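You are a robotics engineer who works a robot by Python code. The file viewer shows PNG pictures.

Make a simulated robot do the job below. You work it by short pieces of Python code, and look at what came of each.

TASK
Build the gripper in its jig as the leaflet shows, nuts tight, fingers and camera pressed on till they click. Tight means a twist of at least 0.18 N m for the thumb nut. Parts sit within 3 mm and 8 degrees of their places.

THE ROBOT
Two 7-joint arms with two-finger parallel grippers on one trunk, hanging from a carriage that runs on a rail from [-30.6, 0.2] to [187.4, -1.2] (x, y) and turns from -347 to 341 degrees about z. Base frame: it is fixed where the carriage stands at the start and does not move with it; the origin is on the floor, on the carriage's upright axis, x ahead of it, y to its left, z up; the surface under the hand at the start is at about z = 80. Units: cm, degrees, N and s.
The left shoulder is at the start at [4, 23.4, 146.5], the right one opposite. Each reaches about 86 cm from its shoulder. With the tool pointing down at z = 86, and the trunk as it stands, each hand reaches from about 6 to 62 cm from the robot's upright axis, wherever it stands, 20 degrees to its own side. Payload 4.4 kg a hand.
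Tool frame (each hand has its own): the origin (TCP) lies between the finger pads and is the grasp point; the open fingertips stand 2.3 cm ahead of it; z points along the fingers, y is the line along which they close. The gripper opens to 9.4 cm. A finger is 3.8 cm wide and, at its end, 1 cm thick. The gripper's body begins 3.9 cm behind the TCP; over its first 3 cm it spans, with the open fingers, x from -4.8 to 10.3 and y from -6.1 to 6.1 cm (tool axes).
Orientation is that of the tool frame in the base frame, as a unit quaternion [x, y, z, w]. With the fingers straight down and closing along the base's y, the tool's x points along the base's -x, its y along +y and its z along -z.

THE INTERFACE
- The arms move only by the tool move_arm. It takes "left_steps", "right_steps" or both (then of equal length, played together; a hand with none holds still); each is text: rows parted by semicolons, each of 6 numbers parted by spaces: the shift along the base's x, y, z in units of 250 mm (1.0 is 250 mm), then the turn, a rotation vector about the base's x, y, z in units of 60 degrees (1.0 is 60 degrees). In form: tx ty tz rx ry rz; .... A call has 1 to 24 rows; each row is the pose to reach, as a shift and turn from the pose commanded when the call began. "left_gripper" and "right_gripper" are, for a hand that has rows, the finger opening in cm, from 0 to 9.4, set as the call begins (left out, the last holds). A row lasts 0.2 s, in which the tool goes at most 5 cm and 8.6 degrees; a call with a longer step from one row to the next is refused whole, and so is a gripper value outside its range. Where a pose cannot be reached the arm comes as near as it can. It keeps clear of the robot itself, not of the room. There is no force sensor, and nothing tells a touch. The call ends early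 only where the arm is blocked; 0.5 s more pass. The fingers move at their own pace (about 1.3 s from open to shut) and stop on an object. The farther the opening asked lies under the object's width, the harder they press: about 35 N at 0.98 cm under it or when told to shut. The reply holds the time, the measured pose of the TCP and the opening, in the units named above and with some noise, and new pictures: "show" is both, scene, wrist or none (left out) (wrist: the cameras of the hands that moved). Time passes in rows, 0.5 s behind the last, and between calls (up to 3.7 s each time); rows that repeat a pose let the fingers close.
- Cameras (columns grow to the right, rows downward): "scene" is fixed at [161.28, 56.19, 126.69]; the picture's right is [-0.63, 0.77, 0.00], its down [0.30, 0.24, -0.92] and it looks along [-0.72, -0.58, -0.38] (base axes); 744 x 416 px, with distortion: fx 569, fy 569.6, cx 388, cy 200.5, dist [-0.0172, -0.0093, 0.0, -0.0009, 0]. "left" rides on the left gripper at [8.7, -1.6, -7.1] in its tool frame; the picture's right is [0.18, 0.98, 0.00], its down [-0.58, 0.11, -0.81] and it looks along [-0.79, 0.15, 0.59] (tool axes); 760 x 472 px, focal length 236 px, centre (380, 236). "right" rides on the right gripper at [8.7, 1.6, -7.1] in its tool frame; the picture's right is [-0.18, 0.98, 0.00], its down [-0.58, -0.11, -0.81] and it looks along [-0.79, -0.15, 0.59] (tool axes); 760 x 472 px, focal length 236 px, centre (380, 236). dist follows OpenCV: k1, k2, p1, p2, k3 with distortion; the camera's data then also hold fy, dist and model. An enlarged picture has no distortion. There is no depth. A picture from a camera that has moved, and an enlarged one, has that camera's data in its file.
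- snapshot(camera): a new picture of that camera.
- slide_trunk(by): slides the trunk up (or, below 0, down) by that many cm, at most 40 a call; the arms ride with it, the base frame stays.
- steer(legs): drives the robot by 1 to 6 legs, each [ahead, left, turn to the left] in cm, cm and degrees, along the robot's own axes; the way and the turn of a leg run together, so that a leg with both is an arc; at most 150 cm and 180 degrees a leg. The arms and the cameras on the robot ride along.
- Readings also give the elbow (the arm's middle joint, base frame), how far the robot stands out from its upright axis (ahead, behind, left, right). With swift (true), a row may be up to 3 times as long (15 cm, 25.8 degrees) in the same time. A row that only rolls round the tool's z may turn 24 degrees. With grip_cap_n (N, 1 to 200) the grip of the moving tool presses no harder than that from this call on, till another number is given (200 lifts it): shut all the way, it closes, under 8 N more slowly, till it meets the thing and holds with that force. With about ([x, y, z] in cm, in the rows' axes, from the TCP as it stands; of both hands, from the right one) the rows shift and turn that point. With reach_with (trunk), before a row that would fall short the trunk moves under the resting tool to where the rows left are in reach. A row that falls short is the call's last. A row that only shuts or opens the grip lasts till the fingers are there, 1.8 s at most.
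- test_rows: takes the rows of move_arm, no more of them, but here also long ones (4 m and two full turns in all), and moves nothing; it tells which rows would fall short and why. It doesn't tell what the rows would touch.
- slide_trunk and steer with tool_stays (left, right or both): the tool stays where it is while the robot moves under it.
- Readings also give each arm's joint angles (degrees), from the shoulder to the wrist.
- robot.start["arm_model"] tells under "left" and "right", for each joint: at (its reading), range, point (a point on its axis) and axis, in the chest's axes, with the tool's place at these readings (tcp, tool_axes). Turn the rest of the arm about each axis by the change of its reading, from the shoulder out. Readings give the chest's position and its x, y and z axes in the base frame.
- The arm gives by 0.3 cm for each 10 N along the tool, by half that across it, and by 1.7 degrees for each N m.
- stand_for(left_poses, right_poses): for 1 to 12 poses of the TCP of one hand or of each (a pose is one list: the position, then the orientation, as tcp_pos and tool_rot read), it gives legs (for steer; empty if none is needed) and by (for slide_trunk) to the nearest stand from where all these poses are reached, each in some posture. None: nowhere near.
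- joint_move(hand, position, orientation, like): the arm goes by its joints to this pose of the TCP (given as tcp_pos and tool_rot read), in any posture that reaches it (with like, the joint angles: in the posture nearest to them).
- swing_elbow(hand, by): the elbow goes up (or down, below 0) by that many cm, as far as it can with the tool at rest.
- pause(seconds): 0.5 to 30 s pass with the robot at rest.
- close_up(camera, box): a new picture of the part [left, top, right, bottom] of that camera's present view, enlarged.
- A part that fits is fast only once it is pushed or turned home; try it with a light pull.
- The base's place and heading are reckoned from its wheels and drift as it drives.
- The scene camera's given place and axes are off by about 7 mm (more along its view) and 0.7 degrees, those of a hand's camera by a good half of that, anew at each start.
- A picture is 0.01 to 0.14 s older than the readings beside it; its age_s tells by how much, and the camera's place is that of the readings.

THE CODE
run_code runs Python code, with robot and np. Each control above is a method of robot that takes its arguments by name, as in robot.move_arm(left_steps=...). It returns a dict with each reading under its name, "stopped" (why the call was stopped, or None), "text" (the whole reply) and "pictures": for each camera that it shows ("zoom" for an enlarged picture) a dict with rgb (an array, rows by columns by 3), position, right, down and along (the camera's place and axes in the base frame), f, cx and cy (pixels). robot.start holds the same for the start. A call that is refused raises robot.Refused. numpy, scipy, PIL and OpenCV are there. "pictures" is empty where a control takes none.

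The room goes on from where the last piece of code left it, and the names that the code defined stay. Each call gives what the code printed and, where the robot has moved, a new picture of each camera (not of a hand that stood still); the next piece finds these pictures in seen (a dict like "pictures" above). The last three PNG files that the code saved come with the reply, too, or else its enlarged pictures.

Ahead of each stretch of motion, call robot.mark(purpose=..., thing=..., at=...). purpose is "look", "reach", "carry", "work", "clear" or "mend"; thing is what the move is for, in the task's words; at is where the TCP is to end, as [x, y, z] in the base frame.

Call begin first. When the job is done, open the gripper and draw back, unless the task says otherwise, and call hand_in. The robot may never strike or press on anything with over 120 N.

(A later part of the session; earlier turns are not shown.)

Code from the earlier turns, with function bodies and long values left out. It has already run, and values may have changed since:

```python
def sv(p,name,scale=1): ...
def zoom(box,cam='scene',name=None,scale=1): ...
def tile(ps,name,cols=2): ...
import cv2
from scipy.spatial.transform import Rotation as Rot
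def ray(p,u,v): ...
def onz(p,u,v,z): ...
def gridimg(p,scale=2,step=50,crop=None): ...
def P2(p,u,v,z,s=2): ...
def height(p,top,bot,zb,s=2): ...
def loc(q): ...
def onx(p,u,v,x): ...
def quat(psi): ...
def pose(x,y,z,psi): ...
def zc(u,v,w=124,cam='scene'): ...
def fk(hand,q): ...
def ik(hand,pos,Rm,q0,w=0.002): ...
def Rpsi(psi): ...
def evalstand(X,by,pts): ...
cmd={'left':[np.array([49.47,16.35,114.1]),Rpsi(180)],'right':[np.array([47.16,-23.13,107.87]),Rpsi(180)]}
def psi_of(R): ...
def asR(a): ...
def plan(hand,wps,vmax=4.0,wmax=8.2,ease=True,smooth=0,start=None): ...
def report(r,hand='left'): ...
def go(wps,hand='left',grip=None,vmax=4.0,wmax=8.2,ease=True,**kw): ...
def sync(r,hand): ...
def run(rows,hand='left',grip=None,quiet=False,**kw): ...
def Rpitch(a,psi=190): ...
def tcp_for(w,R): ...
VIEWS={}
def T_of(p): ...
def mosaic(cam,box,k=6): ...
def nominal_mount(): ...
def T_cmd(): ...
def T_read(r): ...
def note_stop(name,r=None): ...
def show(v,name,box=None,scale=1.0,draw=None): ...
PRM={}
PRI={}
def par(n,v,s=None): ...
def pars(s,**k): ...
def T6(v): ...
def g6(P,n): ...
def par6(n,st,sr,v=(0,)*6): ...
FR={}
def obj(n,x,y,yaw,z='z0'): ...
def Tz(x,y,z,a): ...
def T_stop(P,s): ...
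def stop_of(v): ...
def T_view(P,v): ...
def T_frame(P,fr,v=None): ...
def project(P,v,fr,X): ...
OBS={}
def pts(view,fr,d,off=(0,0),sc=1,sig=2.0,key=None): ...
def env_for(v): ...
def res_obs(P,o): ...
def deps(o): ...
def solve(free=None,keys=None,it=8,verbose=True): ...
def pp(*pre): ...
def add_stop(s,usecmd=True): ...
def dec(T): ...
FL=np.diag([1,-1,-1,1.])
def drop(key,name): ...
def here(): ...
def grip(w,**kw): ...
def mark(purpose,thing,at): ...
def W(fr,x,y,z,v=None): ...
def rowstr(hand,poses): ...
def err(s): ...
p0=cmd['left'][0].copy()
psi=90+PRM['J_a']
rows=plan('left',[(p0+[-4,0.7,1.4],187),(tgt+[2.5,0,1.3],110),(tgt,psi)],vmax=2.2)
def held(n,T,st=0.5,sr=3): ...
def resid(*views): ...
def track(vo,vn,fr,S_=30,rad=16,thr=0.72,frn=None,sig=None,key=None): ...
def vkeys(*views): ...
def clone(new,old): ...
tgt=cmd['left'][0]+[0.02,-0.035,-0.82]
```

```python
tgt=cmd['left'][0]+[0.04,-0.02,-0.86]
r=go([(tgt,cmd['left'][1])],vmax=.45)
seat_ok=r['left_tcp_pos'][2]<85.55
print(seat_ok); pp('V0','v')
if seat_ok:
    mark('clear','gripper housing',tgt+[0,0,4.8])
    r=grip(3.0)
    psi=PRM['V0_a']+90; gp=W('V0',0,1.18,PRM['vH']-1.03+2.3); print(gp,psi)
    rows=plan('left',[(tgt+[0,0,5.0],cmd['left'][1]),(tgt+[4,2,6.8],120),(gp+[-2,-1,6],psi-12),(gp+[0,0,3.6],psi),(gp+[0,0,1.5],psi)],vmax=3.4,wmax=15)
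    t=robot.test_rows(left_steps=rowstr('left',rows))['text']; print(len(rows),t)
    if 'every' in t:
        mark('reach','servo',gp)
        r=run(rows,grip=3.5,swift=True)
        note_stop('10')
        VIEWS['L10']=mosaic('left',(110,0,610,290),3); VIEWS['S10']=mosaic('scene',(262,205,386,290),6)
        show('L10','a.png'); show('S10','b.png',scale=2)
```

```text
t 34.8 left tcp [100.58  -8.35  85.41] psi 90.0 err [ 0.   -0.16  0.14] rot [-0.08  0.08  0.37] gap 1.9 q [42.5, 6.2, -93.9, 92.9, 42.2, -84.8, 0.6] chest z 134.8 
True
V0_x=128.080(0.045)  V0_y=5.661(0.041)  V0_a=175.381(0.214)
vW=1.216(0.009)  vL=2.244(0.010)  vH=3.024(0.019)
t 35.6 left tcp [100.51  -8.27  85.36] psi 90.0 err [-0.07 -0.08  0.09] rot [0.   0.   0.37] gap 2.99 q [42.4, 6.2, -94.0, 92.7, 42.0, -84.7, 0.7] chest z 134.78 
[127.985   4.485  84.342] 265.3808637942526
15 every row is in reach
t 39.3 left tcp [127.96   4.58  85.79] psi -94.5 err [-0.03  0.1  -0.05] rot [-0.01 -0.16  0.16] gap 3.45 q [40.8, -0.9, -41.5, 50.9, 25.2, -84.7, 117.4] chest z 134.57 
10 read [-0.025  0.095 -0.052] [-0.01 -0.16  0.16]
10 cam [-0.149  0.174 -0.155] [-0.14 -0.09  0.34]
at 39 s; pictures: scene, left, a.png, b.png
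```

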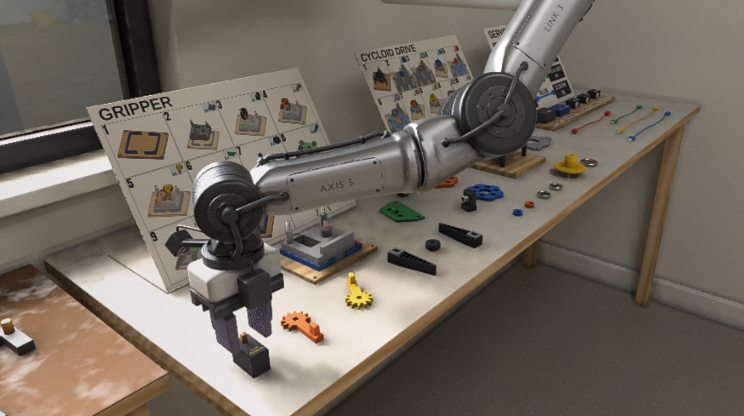

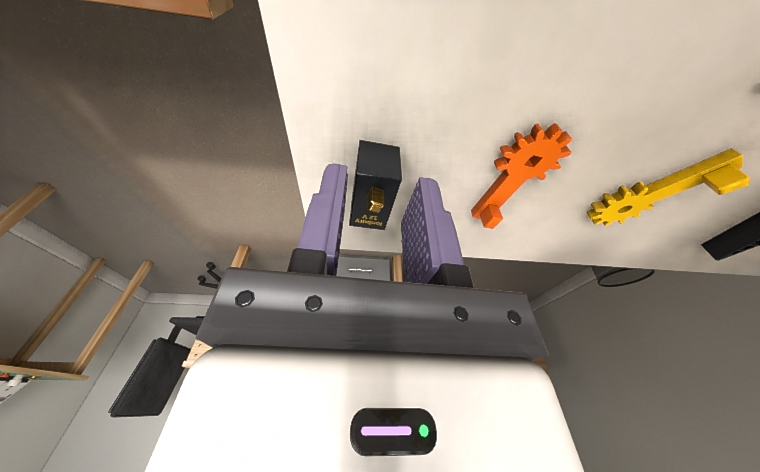

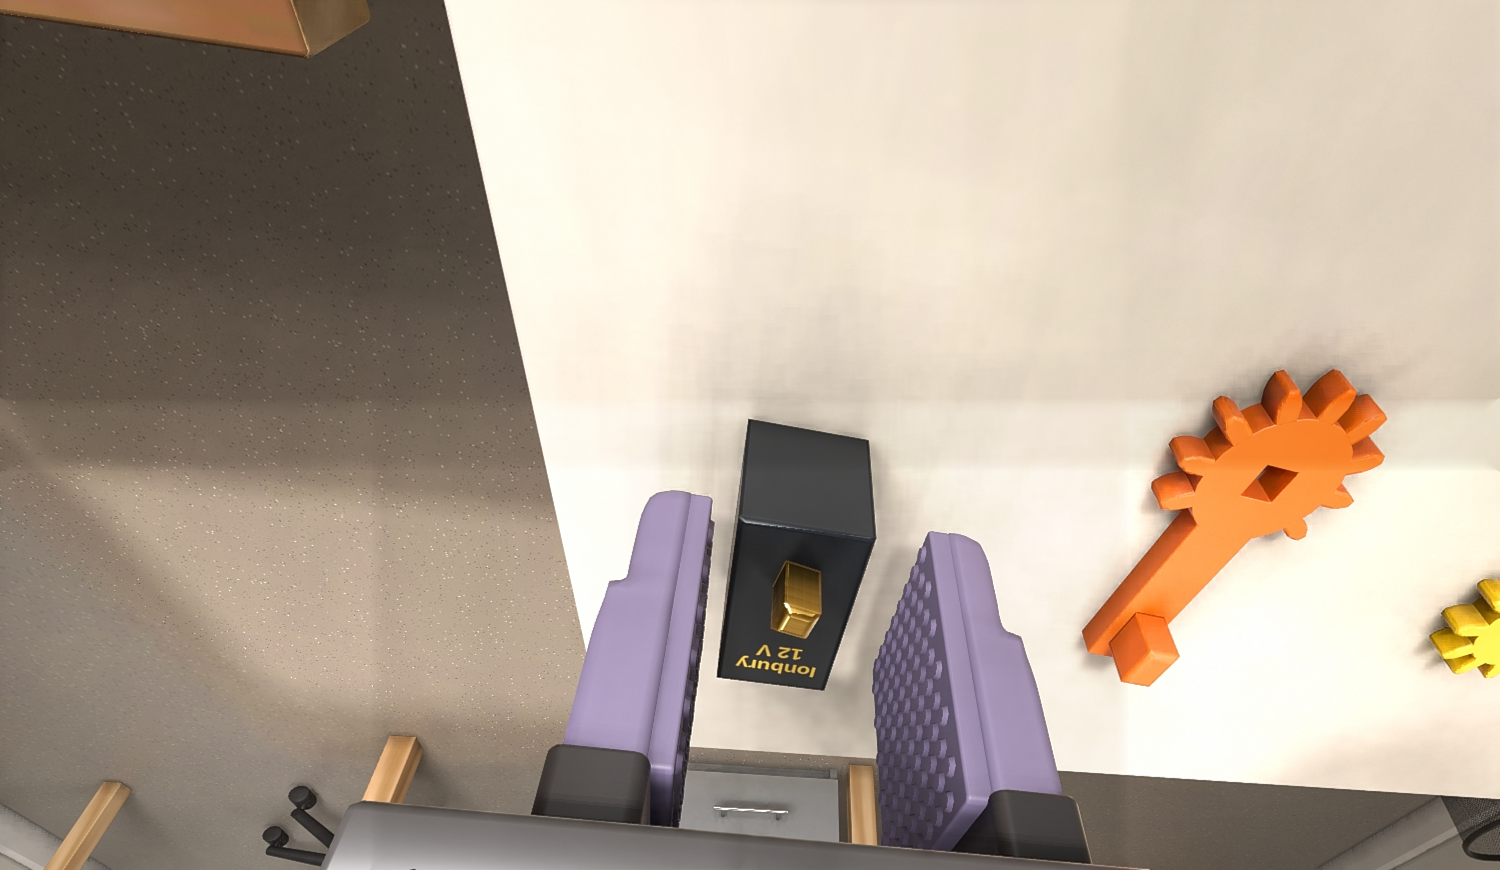

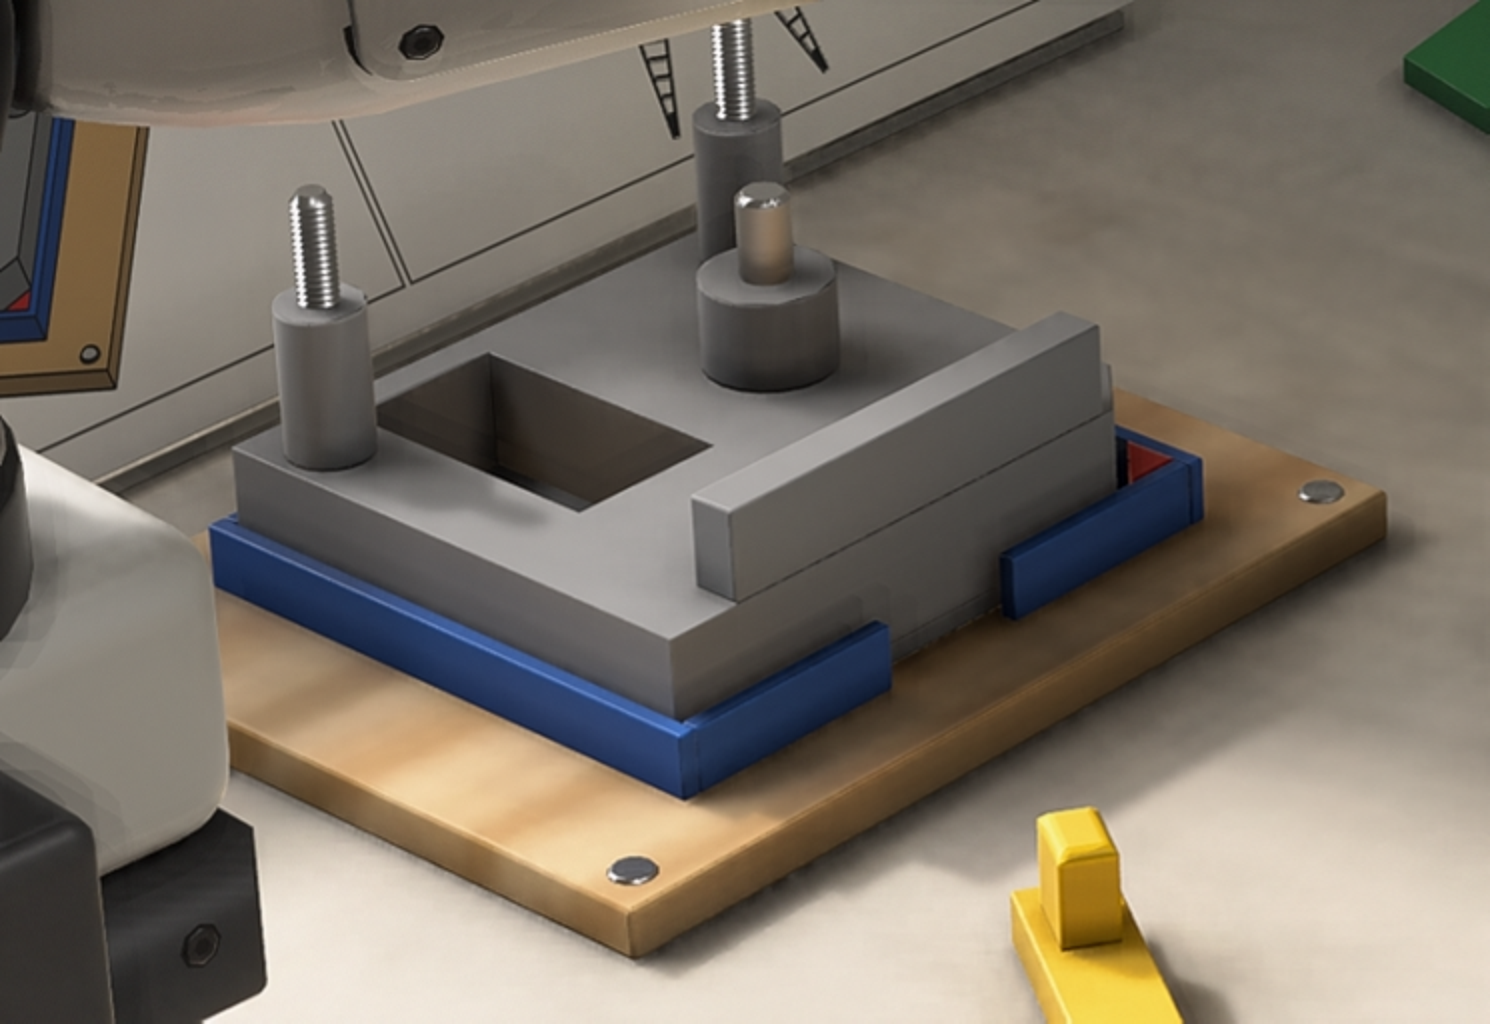

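```python
for k in vkeys('L9','S9'): OBS.pop(k)
add_stop('10')
pts('L10','V0',{'-vW,vL,0':(749,419),'vW,vL,0':(869,440),'-vW,vL,vH':(738,518),'vW,vL,vH':(876,540),'-vW,-vL,vH':(717,677),'vW,-vL,vH':(824,690)},sig=1.2)
pts('L10','O0',{'-oh,-oh,gH':(1298,473),'oh,-oh,gH':(1268,465),'oh,oh,gH':(1242,495),'-oh,oh,gH':(1271,502),'gw,gL,gH':(1089,650),'gw,gL,0':(1082,631)},sig=1.2)
obj('H2',102.3,-8.1,-.4,z='z0+jB')
pts('S10','H2',{'hW,hD,hH':(668,639),'hW,-hD,hH':(233,448),'hpx0,hpy0,hH':(489,353),'hpx0,hpy1,hH':(712,445),'hpx1,hpy1,hH':(581,512),'hsx,hsy,hsz':(311,192),'hix,hiy,hiz':(762,190),'hrx,hry1,hrz':(731,512),'hrx,hry0,hrz':(692,496),'-hrx,hry1,hrz':(1099,326),'-hrx,hry0,hrz':(1062,311)},(0,0),2,sig=1.)
solve(it=8,verbose=False); resid('L10','S10'); pp('mnt','z0','H2','J_','V0','v','O0'); e,a=err('10')
def inhand(fr,s): 
    d=dec(np.linalg.inv(T_stop(PRM,s)@FL)@T_frame(PRM,fr,'L'+s)); print(fr,'in hand',d); return d
d=inhand('V0','10')
gp=W('V0',0,1.18,PRM['vH']-1.03+2.3); psi=PRM['V0_a']+90
tgt=gp-e*[1,1,0]
assert np.linalg.norm((tgt-cmd['left'][0])[:2])<0.3
mark('reach','servo',tgt)
r=go([(tgt,psi-a[2])],vmax=.9)
r=grip(0)
if 2.2<r['left_finger_gap']<2.6:
    pk=W('H2',(PRM['hpx0']+PRM['hpx1'])/2,(PRM['hpy0']+PRM['hpy1'])/2+1.18,PRM['hH']+0.5+PRM['vH']-1.03+2.3); psi2=90+PRM['H2_a']-0.25
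    print(pk)
    rows=plan('left',[(tgt+[0,0,3],psi-4),(tgt+[-5,-1,7.5],psi-40),(pk+[4,3.5,4.2],psi2+25),(pk+[0,0.6,2.6],psi2),(pk,psi2)],vmax=2.6,wmax=12)
    mark('carry','servo',pk)
    r=run(rows,swift=True)
    note_stop('11')
    VIEWS['L11']=mosaic('left',(170,20,550,290),4); VIEWS['S11']=mosaic('scene',(262,180,386,290),6)
    show('L11','a.png'); show('S11','b.png',scale=1.8)
```

```text
L10 V0 p rms 0.57 med 0.32 []
L10 O0 p rms 1.18 med 0.35 []
S10 H2 p rms 0.69 med 0.28 []
mnt_0=0.187(0.014)  mnt_1=-0.208(0.034)  mnt_2=-0.380(0.035)  mnt_3=0.244(0.055)  mnt_4=-0.247(0.076)  mnt_5=-0.238(0.047)
z0=80.031(0.053)
H2_x=102.235(0.043)  H2_y=-8.338(0.044)  H2_a=-0.379(0.179)
J_x=102.322(0.035)  J_y=-8.133(0.034)  J_a=-0.406(0.088)
V0_x=128.100(0.038)  V0_y=5.667(0.036)  V0_a=175.277(0.177)
vW=1.222(0.007)  vL=2.241(0.009)  vH=3.041(0.016)
O0_x=118.505(0.029)  O0_y=3.205(0.029)  O0_a=-7.971(0.144)
10 true [127.89    4.605  85.847] psi -94.47 true-cmd [-0.096  0.12   0.005] [ 0.   -0.03  0.14]
V0 in hand [ -1.074   0.123  -5.816  -0.02   -0.032 -90.248]
t 40.3 left tcp [128.12   4.29  84.32] psi -94.5 err [ 0.02 -0.08 -0.02] rot [-0.01 -0.16  0.41] gap 3.45 q [41.5, -2.4, -41.5, 45.9, 24.9, -81.2, 116.2] chest z 134.57 
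t 41.0 left tcp [128.12   4.27  84.32] psi -94.8 err [ 0.02 -0.1  -0.02] rot [-0.08  0.08  0.09] gap 2.36 q [41.5, -2.3, -41.6, 46.0, 25.0, -81.2, 115.7] chest z 134.57 
[104.031  -8.654  87.649]
t 45.1 left tcp [104.04  -8.64  87.43] psi 89.4 err [ 0.01  0.01 -0.22] rot [ 0.    0.16 -0.02] gap 2.36 q [44.3, 5.4, -89.6, 90.6, 44.5, -86.8, -4.3] chest z 134.57 
11 read [ 0.009  0.014 -0.219] [ 0.    0.16 -0.02]
11 cam [ 0.13  -0.045 -0.271] [0.05 0.14 0.09]
at 45 s; pictures: scene, left, a.png, b.png
```

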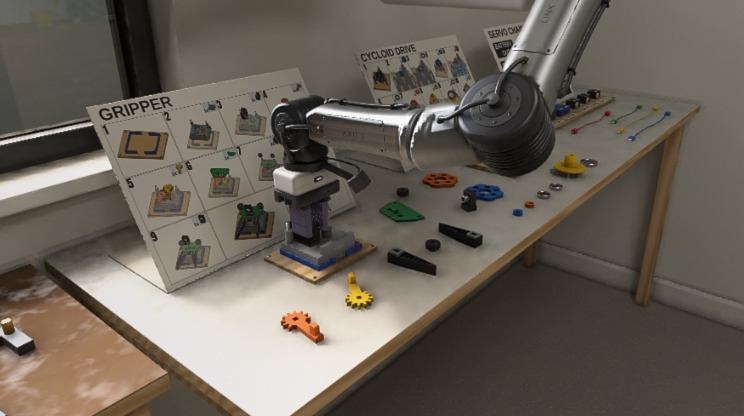

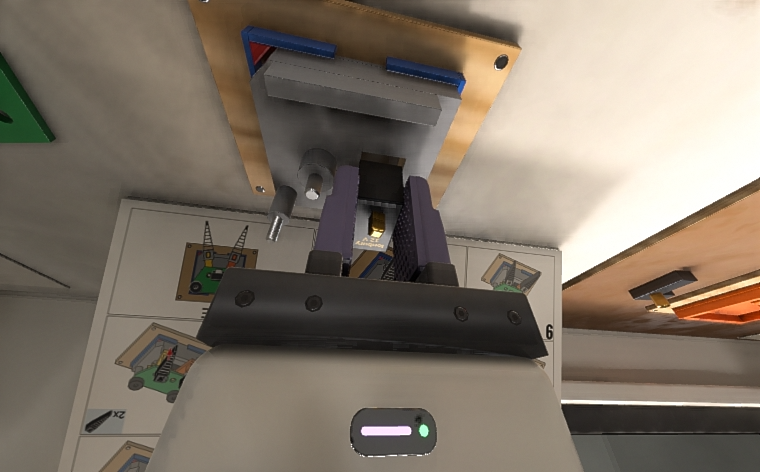

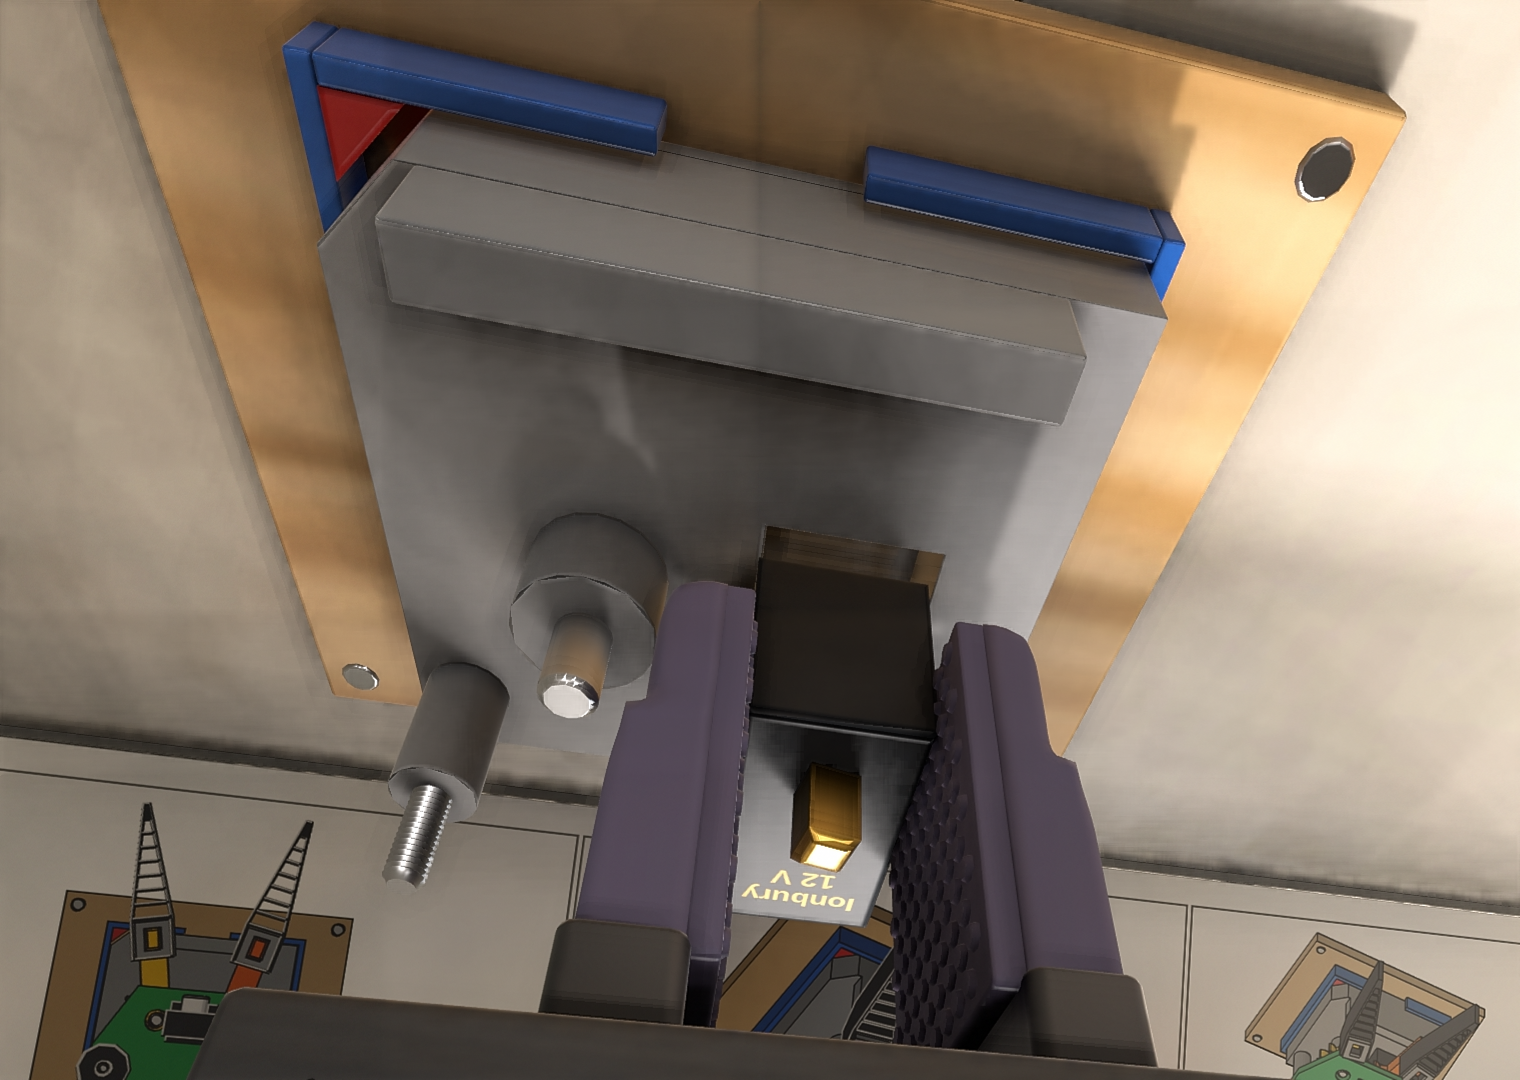

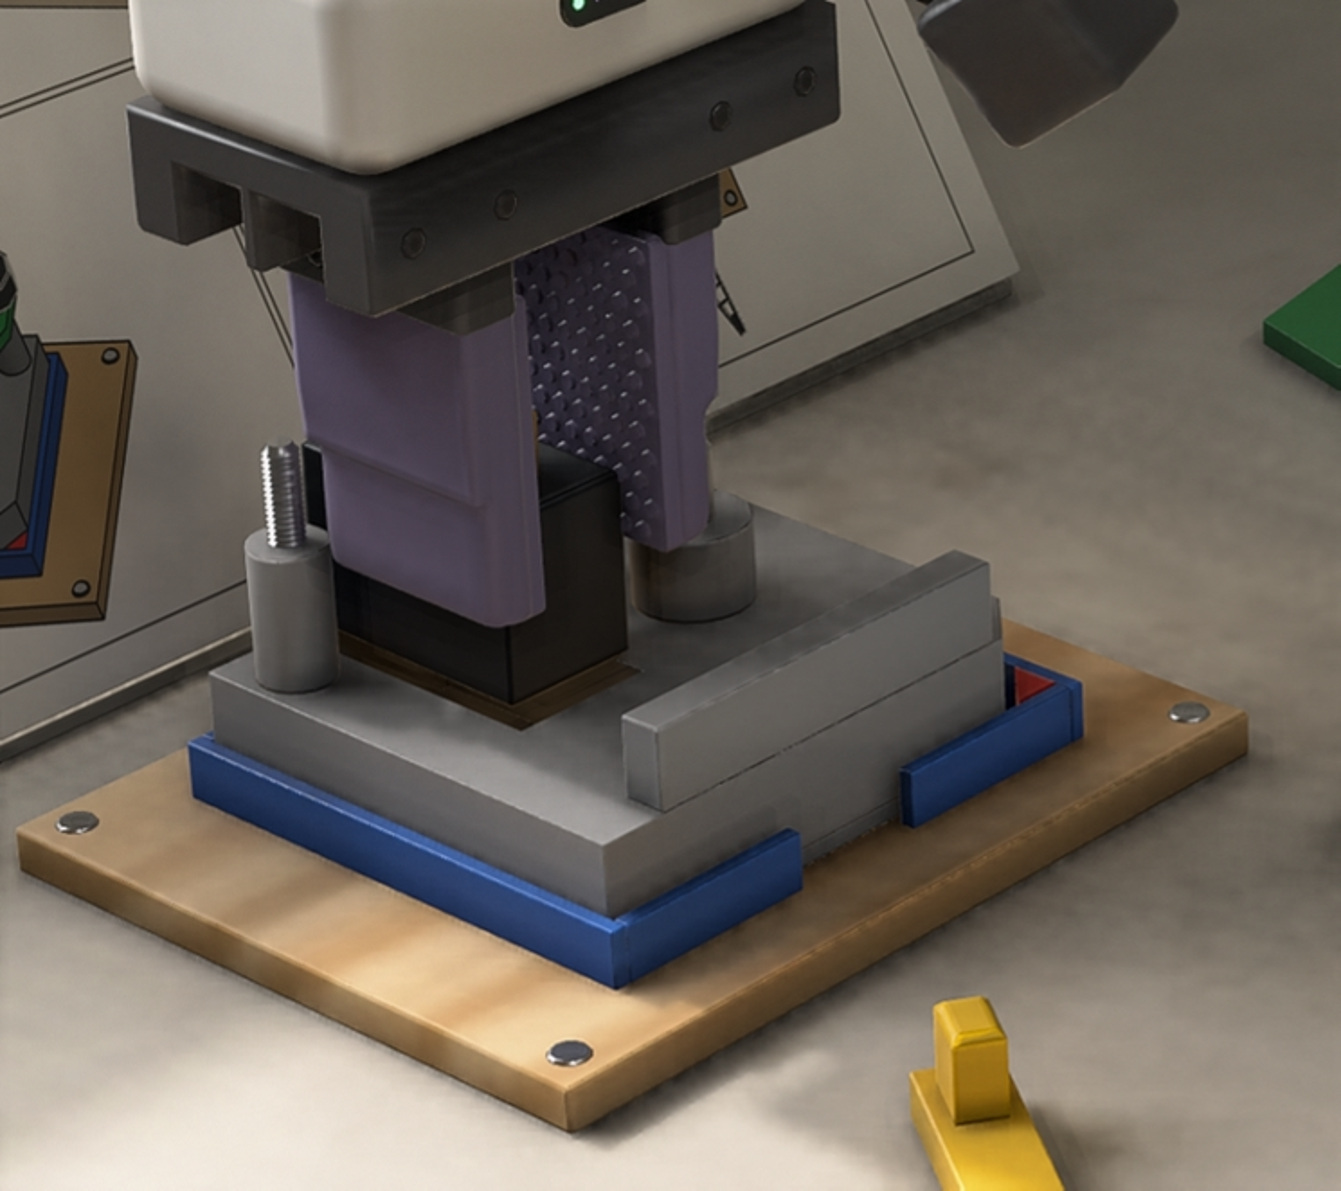

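```python
add_stop('11')
def rel(n,parent,T,st=.3,sr=1.5): FR[n]=('rel',parent,T); par6(n,st,sr)
rel('H2','J',Tz(0,0,.7,0))
held('Vh',FL@Tz(-1.18,0,-4.3,-90))
pts('L11','H2',{'-hW+hch,hD,hH':(393,160),'-hW,hD-hch,hH':(317,244),'hW,hD,hH':(1168,318),'-hrx,hry1,hrz':(376,219),'hrx,hry1,hrz':(1087,357),'-hrx,hry0,hrz':(391,302),'hrx,hry0,hrz':(1060,425),'hpx0,hpy1,hH':(765,526),'hpx1,hpy1,hH':(945,554),'hix,hiy,hiz':(567,701),'-hsx,hsy,hsz':(400,886)},sig=1.3)
pts('L11','J',{'jsx,jsy,jsz':(1325,169),'-jsx,-jsy,jsz':(360,676),'jbx,jby,jB':(1407,117),'-jbx,-jby,jB':(333,696),'-jW,jD,jH':(283,47),'-jW,jD,jB':(315,21),'jW,jD,jH':(1185,243),'jW,jD,jB':(1168,211)},sig=1.3)
pts('L11','Vh',{'-vW,vL,0':(761,558),'vW,vL,0':(928,585),'-vW,vL,vH':(750,713),'vW,vL,vH':(936,740),'vW,-vL,vH':(866,926)},sig=1.3)
pts('S11','H2',{'hW,hD,hH':(603,846),'hW,-hD,hH':(210,676),'hpx0,hpy1,hH':(641,671),'hpx1,hpy1,hH':(526,730),'hrx,hry1,hrz':(657,729),'hrx,hry0,hrz':(622,715),'-hrx,hry1,hrz':(989,563),'-hrx,hry0,hrz':(955,550)},(0,0),1.8,sig=1.)
pts('S11','Vh',{'vW,vL,0':(512,705),'-vW,vL,0':(628,649),'-vW,vL,vH':(619,474),'vW,-vL,vH':(303,444)},(0,0),1.8,sig=1.)
pts('S11','tool',{'td,te2,tg':(413,243),'td,te1,tg':(505,204),'td,-te1,tg':(721,116),'td,-te2,tg':(805,81)},(0,0),1.8,sig=1.)
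solve(it=8,verbose=False); resid('L11','S11','S10'); pp('H2','Vh','z0','hp','v'); err('11')
def relto(a,b,v): 
    d=dec(np.linalg.inv(T_frame(PRM,a,v))@T_frame(PRM,b,v)); print(b,'in',a,d); return d
relto('H2','Vh','L11'); print('pocket centre',(PRM['hpx0']+PRM['hpx1'])/2,(PRM['hpy0']+PRM['hpy1'])/2)
```

```text
S10 H2 p rms 0.65 med 0.30 []
L11 H2 p rms 0.83 med 0.54 []
L11 J p rms 0.64 med 0.41 []
L11 Vh p rms 1.62 med 0.66 [('-vW,vL,vH', [-4.0, -1.0])]
S11 H2 p rms 0.92 med 0.60 [('hpx1,hpy1,hH', [-2.0, 1.0])]
S11 Vh p rms 1.04 med 0.46 [('-vW,vL,vH', [-1.0, -2.0])]
S11 tool p rms 0.24 med 0.13 []
H2_x=102.235(0.043)  H2_y=-8.338(0.044)  H2_a=-0.379(0.179)  H2_0=0.045(0.011)  H2_1=-0.051(0.013)  H2_2=0.099(0.015)  H2_3=0.112(0.132)  H2_4=0.035(0.124)  H2_5=0.008(0.087)
Vh_0=0.023(0.018)  Vh_1=-0.110(0.028)  Vh_2=0.064(0.046)  Vh_3=0.365(0.276)  Vh_4=-0.258(0.341)  Vh_5=-0.187(0.321)
z0=80.035(0.051)
hpx0=0.514(0.008)  hpx1=3.077(0.011)  hpy0=-3.786(0.013)  hpy1=0.818(0.009)  hpz=0.288(0.042)
vW=1.215(0.006)  vL=2.237(0.008)  vH=3.050(0.014)
11 true [104.056  -8.681  87.438] psi 89.37 true-cmd [ 0.025 -0.027 -0.211] [ 0.02  0.11 -0.  ]
Vh in H2 [ 1.694 -1.771  2.372  0.275 -0.186 -0.417]
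pocket centre 1.7951044407752597 -1.484313004152801
at 45 s; pictures: none, as the robot has not moved
```

```python
for n in ('H2_x','H2_y','H2_a'): PRM.pop(n); PRI.pop(n)
def nudge(d,da=0,vmax=.45,tilt=(0,0),**kw):
    R=Rot.from_rotvec(np.radians([tilt[0],tilt[1],da])).as_matrix()@cmd['left'][1]
    return go([(cmd['left'][0]+np.array(d,float),R)],vmax=vmax,**kw)
BOX={}
def remeasure(old,new,lbox,sbox,static,heldfr=None,lk=4,S_=40,newheld=None):
    note_stop(new); add_stop(new)
    VIEWS['L'+new]=mosaic('left',lbox,lk)
    if sbox: VIEWS['S'+new]=mosaic('scene',sbox,6)
    free=['st'+new]
    if newheld: clone(newheld,heldfr); free.append(newheld)
    for c in 'LS':
        if c+new not in VIEWS: continue
        for fr in (static if c=='L' else ['tool'])+([heldfr] if heldfr else []):
            if (c+old,fr,'p') in OBS: track(c+old,c+new,fr,S_=S_,frn=newheld if (fr==heldfr and newheld) else None)
    solve(free=free,keys=vkeys('L'+new,'S'+new)); return err(new)
r=nudge([0.105,0.29,-0.08],0.4)
remeasure('11','12',(170,20,550,290),(262,180,386,290),['J','H2'],'Vh')
relto('H2','Vh','L12')
show('L12','a.png',(500,400,1150,950),1.2)
```

```text
t 45.6 left tcp [104.16  -8.35  87.44] psi 89.8 err [ 0.02  0.01 -0.13] rot [0.08 0.08 0.07] gap 2.36 q [44.2, 5.8, -89.4, 90.9, 44.5, -86.9, -4.0] chest z 134.57 
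12 read [ 0.024  0.014 -0.129] [0.08 0.08 0.07]
12 cam [-0.007 -0.118 -0.151] [-0.01  0.12  0.19]
track L11 L12 J 7 of 8
track L11 L12 H2 11 of 11
track L11 L12 Vh 5 of 5
track S11 S12 tool 3 of 4
track S11 S12 Vh 4 of 4
L12 J p rms 0.82 med 0.55 []
L12 H2 p rms 0.92 med 0.53 []
L12 Vh p rms 3.96 med 2.99 [('-vW,vL,0', [7.0, -3.0]), ('vW,vL,0', [5.0, 2.0]), ('-vW,vL,vH', [-4.0, -1.0]), ('vW,-vL,vH', [2.0, -6.0])]
S12 tool p rms 0.30 med 0.19 []
S12 Vh p rms 1.77 med 1.34 [('vW,vL,0', [3.0, 3.0])]
12 true [104.156  -8.431  87.46 ] psi 89.85 true-cmd [ 0.02  -0.067 -0.109] [-0.01  0.06  0.08]
Vh in H2 [ 1.807 -1.522  2.395  0.24  -0.23   0.069]
at 46 s; pictures: scene, a.png
```

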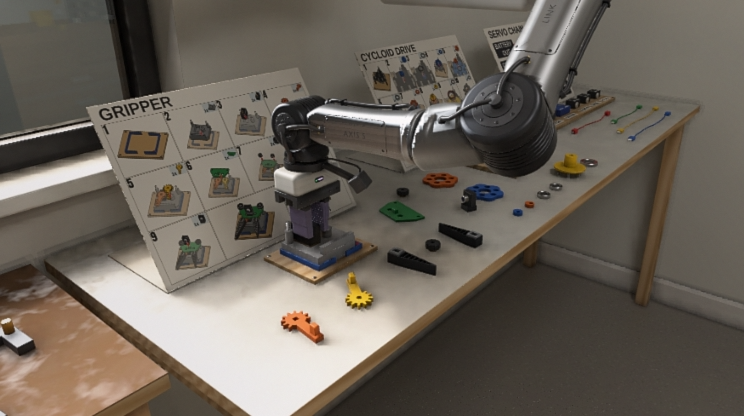

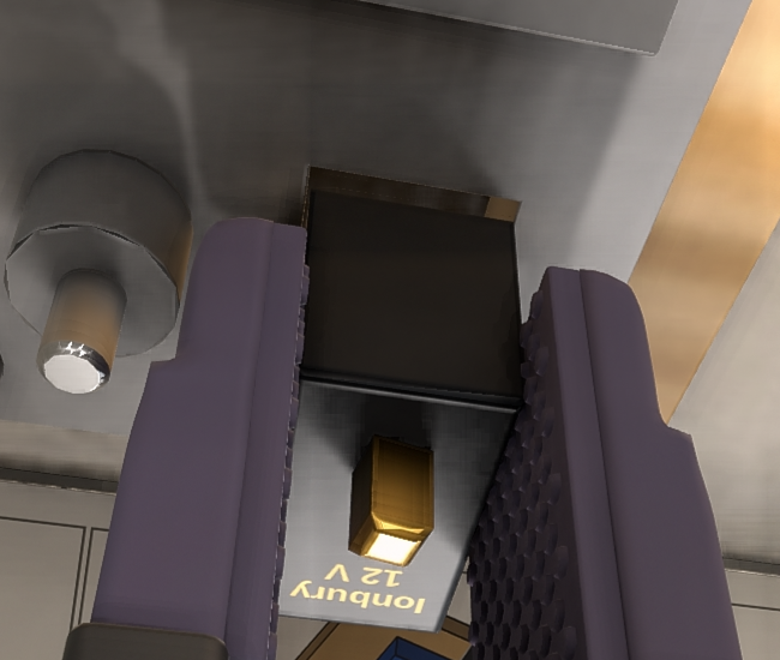

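```python
mark('carry','servo',cmd['left'][0]+[0,0.04,-2.2])
r=nudge([0.0,0.04,-0.68])
remeasure('12','13',(170,20,550,290),None,['J','H2'],None)
d=relto('H2','Vh','L13')
show('L13','a.png',(500,400,1150,950),1.2)
```

```text
t 46.5 left tcp [104.18  -8.4   86.9 ] psi 89.9 err [ 0.04 -0.08  0.01] rot [0.08 0.08 0.15] gap 2.36 q [43.9, 5.9, -89.7, 90.2, 44.1, -86.1, -4.3] chest z 134.57 
13 read [ 0.044 -0.076  0.011] [0.08 0.08 0.15]
13 cam [-0.132 -0.082 -0.103] [-0.02  0.23  0.12]
track L12 L13 J 7 of 7
track L12 L13 H2 11 of 11
L13 J p rms 1.01 med 0.70 []
L13 H2 p rms 1.43 med 0.62 [('-hW+hch,hD,hH', [3.0, -0.0]), ('-hW,hD-hch,hH', [-2.0, 4.0])]
13 true [104.145  -8.333  86.888] psi 89.87 true-cmd [ 0.009 -0.009 -0.001] [0.04 0.16 0.1 ]
Vh in H2 [ 1.788 -1.422  1.822  0.292 -0.128  0.084]
at 47 s; pictures: scene, left, a.png
```

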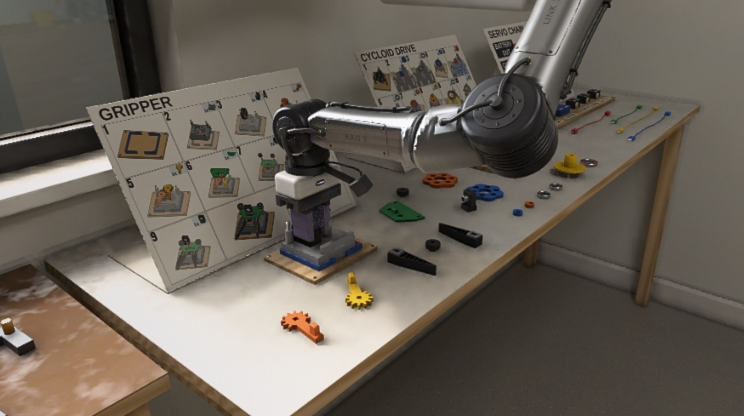

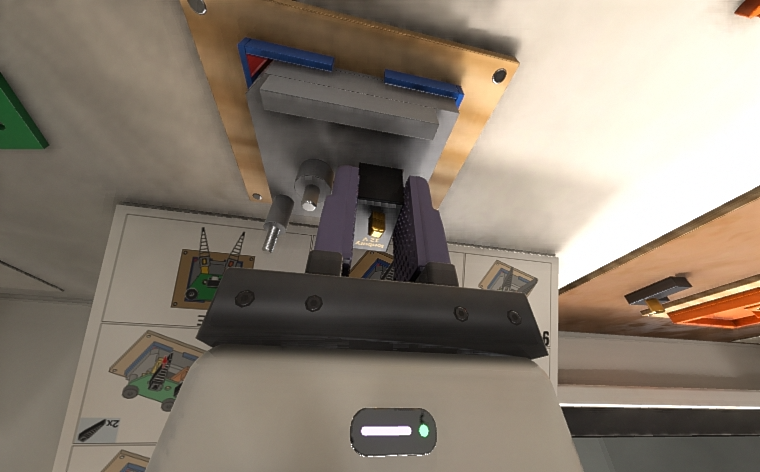

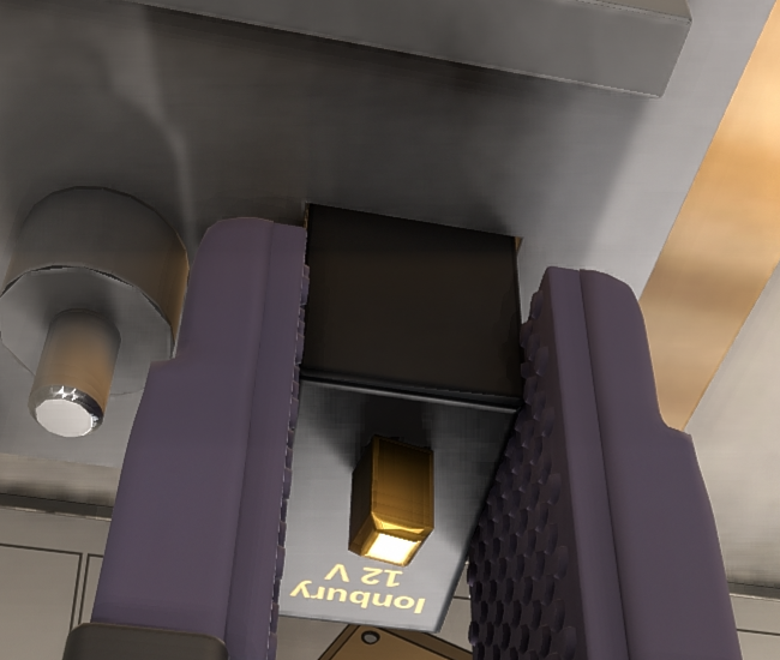

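```python
for k in vkeys('L12','S12','L13'): OBS.pop(k)
r=nudge([0.0,-0.05,-1.63],vmax=.7)
ok=r['left_tcp_pos'][2]<85.55
if ok:
    p0,R0=here()
    mark('clear','servo',p0+[0,0,4.8])
    r=grip(2.8)
    psi=PRM['O0_a']+90; gp=W('O0',0,3.9,0.13+2.3); print(gp,psi)
    rows=plan('left',[(p0+[0,0,4.6],R0),(p0+[3,4,5.5],psi_of(R0)-2),(gp+[-1,-1,5],psi),(gp+[0,0,3.0],psi),(gp+[0,0,1.2],psi)],vmax=3.2)
    mark('reach','orange gear',gp)
    r=run(rows,grip=2.8)
    note_stop('14')
    VIEWS['L14']=mosaic('left',(130,60,510,290),4); VIEWS['S14']=mosaic('scene',(262,205,386,290),6)
    show('L14','a.png'); show('S14','b.png',scale=2)
```

```text
t 47.8 left tcp [104.32  -8.43  85.46] psi 89.8 err [ 0.18 -0.06  0.2 ] rot [0.16 0.16 0.07] gap 2.36 q [43.7, 5.3, -90.9, 87.8, 44.1, -84.1, -4.7] chest z 134.6 
t 48.5 left tcp [104.26  -8.48  85.22] psi 89.8 err [ 0.12 -0.11 -0.04] rot [0.16 0.16 0.07] gap 2.78 q [43.6, 5.2, -91.0, 87.5, 43.9, -83.8, -4.8] chest z 134.58 
[119.048   7.068  82.465] 82.02892699402435
t 51.1 left tcp [118.99   6.97  83.5 ] psi 82.1 err [-0.06 -0.1  -0.16] rot [ 0.15 -0.17  0.11] gap 2.78 q [50.3, 18.8, -86.4, 74.7, 55.0, -72.0, -37.5] chest z 134.67 
14 read [-0.058 -0.098 -0.165] [ 0.15 -0.17  0.11]
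14 cam [-0.108 -0.034 -0.191] [ 0.11 -0.15  0.1 ]
at 51 s; pictures: scene, left, a.png, b.png
```

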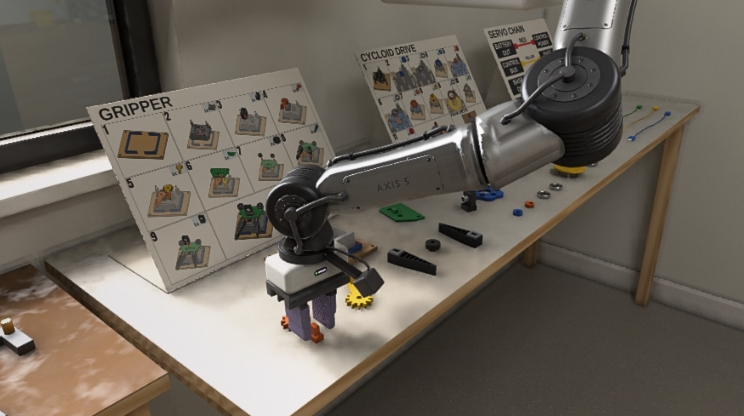

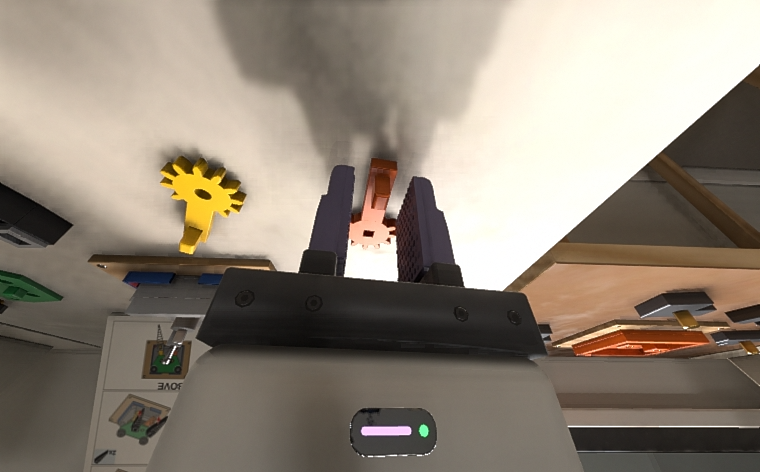

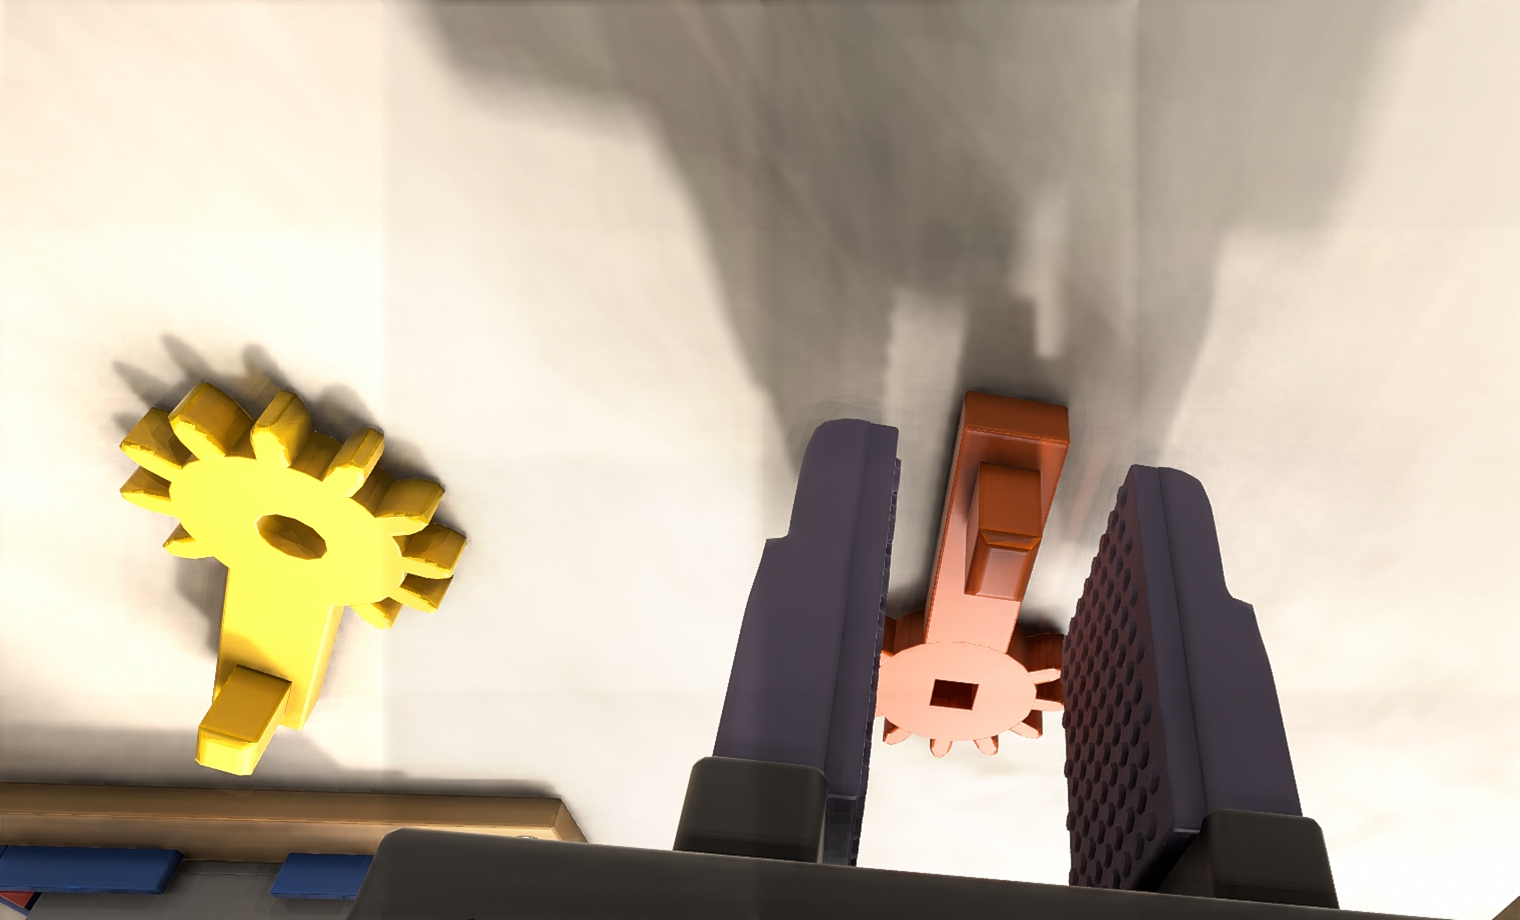

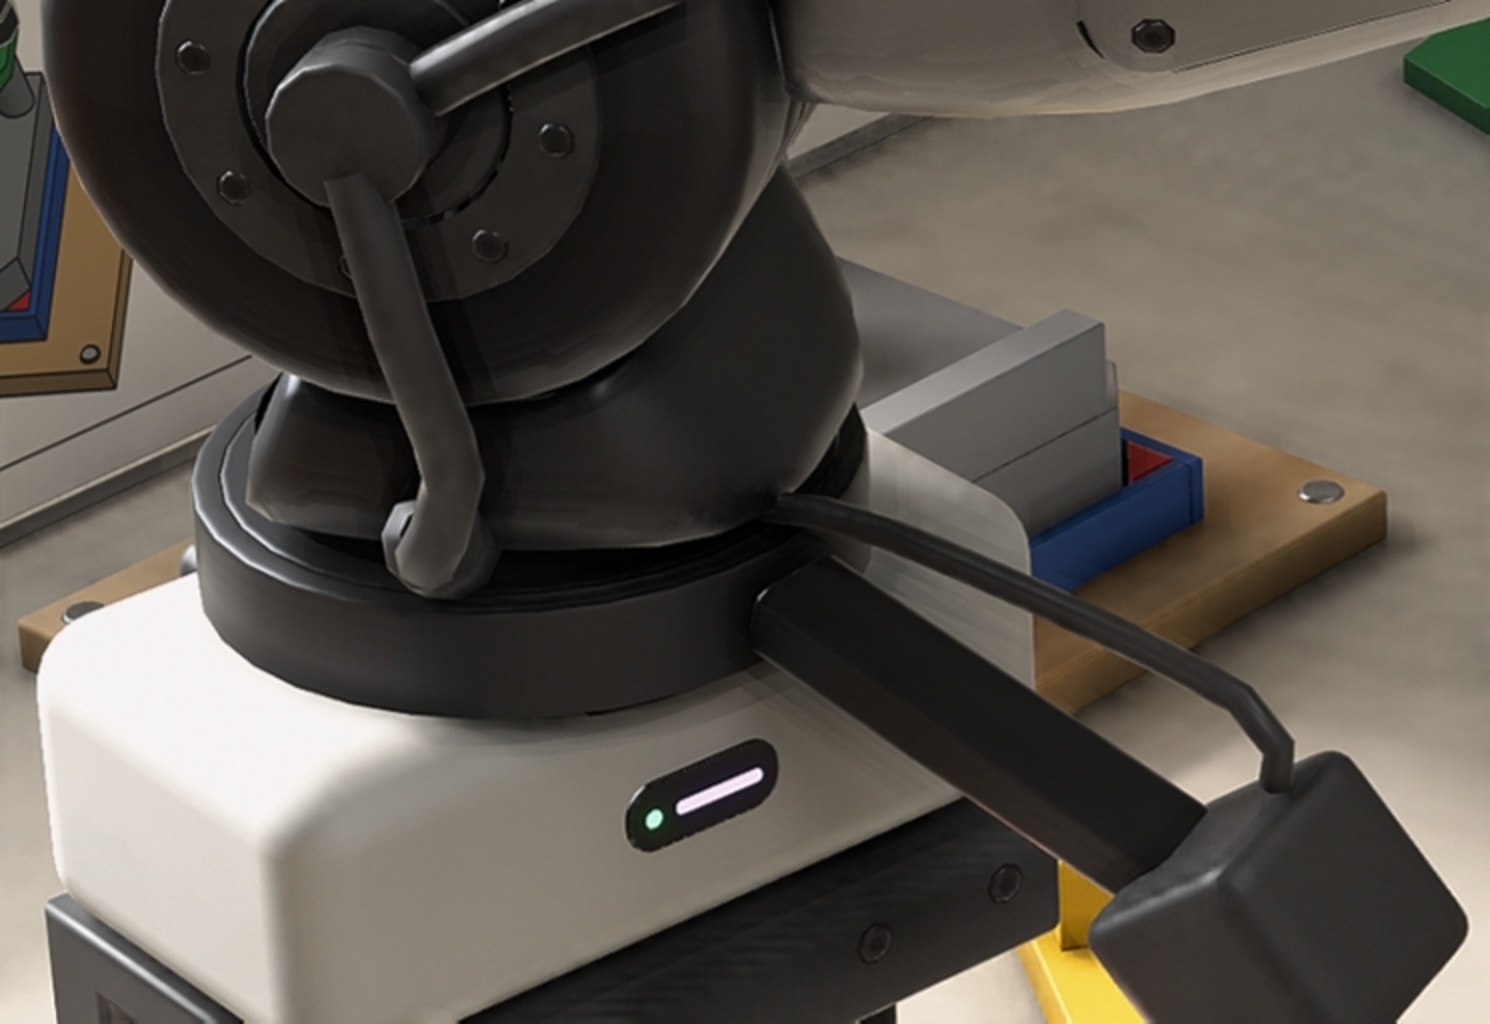

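```python
add_stop('14'); pars(.3,gpw=.4,gpy0=4.0,gpy1=5.1)
pts('L14','O0',{'-gw,gL,0':(965,391),'gw,gL,0':(1068,406),'-gw,gL,gH':(961,427),'gw,gL,gH':(1070,444),'-oh,oh,gH':(934,679),'oh,oh,gH':(979,684),'oh,-oh,gH':(972,711),'-oh,-oh,gH':(930,706),'-gpw,gpy1,gH':(980,461),'gpw,gpy1,gH':(1040,471)},sig=1.3)
pts('L14','Y0',{'0,0,gH':(292,537),'-gw,gL,gH':(302,730),'gpw,gpy0,gH':(236,665),'-gpw,gpy0,gH':(291,682)},sig=1.5)
solve(it=8,verbose=False); resid('L14'); pp('O0','Y0','g','o','z0'); e,a=err('14'); inhand('O0','14')
def rect(v,fr,z,xr,yr,k=100,grid=1.0,gain=1.0):
    xs=np.arange(xr[0],xr[1],1/k)+.5/k; ys=np.arange(yr[1],yr[0],-1/k)-.5/k
    X,Y=np.meshgrid(xs,ys); uv=project(PRM,v,fr,np.dstack([X,Y,np.full_like(X,z)])).astype(np.float32)-.5
    im=cv2.remap(VIEWS[v]['rgb'],uv[...,0],uv[...,1],cv2.INTER_CUBIC)
    if gain!=1: im=(255*(im/255.)**(1/gain)).astype(np.uint8)
    if grid:
        for gx in np.arange(np.ceil(xr[0]/grid)*grid,xr[1],grid):
            for gy in np.arange(np.ceil(yr[0]/grid)*grid,yr[1],grid):
                cv2.drawMarker(im,(int(round((gx-xr[0])*k-.5)),int(round((yr[1]-gy)*k-.5))),(0,255,255) if abs(gx)+abs(gy)>1e-6 else (255,0,255),cv2.MARKER_CROSS,7,1)
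    return dict(rgb=im)
gH=PRM['gH']
tile([rect('L2','O0',gH,(-2.5,2.5),(-2.5,6)),rect('S1','Y0',gH,(-2.5,2.5),(-2.5,6)),rect('L14','Y0',gH,(-2.5,2.5),(-2.5,6))],'a.png',3)
tile([rect(v,f,z,(-1,1),(0.1,2.1),250,0.5) for z in (4.45,3.05) for v,f in (('L11','Vh'),('L10','V0'),('S1','V0'))],'b.png',3)
```

```text
L14 O0 p rms 1.35 med 0.48 [('gw,gL,0', [-0.0, 4.0])]
L14 Y0 p rms 1.10 med 0.89 []
O0_x=118.502(0.026)  O0_y=3.202(0.026)  O0_a=-7.955(0.120)
Y0_x=108.995(0.029)  Y0_y=6.463(0.030)  Y0_a=145.994(0.168)
gw=0.688(0.006)  gL=5.572(0.014)  gH=0.698(0.012)  gpw=0.401(0.010)  gpy0=3.955(0.046)  gpy1=5.068(0.021)
oh=0.371(0.004)
z0=80.038(0.050)
14 true [118.997   7.044  83.485] psi 82.08 true-cmd [-0.051 -0.025 -0.18 ] [ 0.11 -0.07  0.05]
O0 in hand [ -3.88   -0.035  -3.439  -0.046   0.133 -90.038]
at 51 s; pictures: a.png, b.png
```

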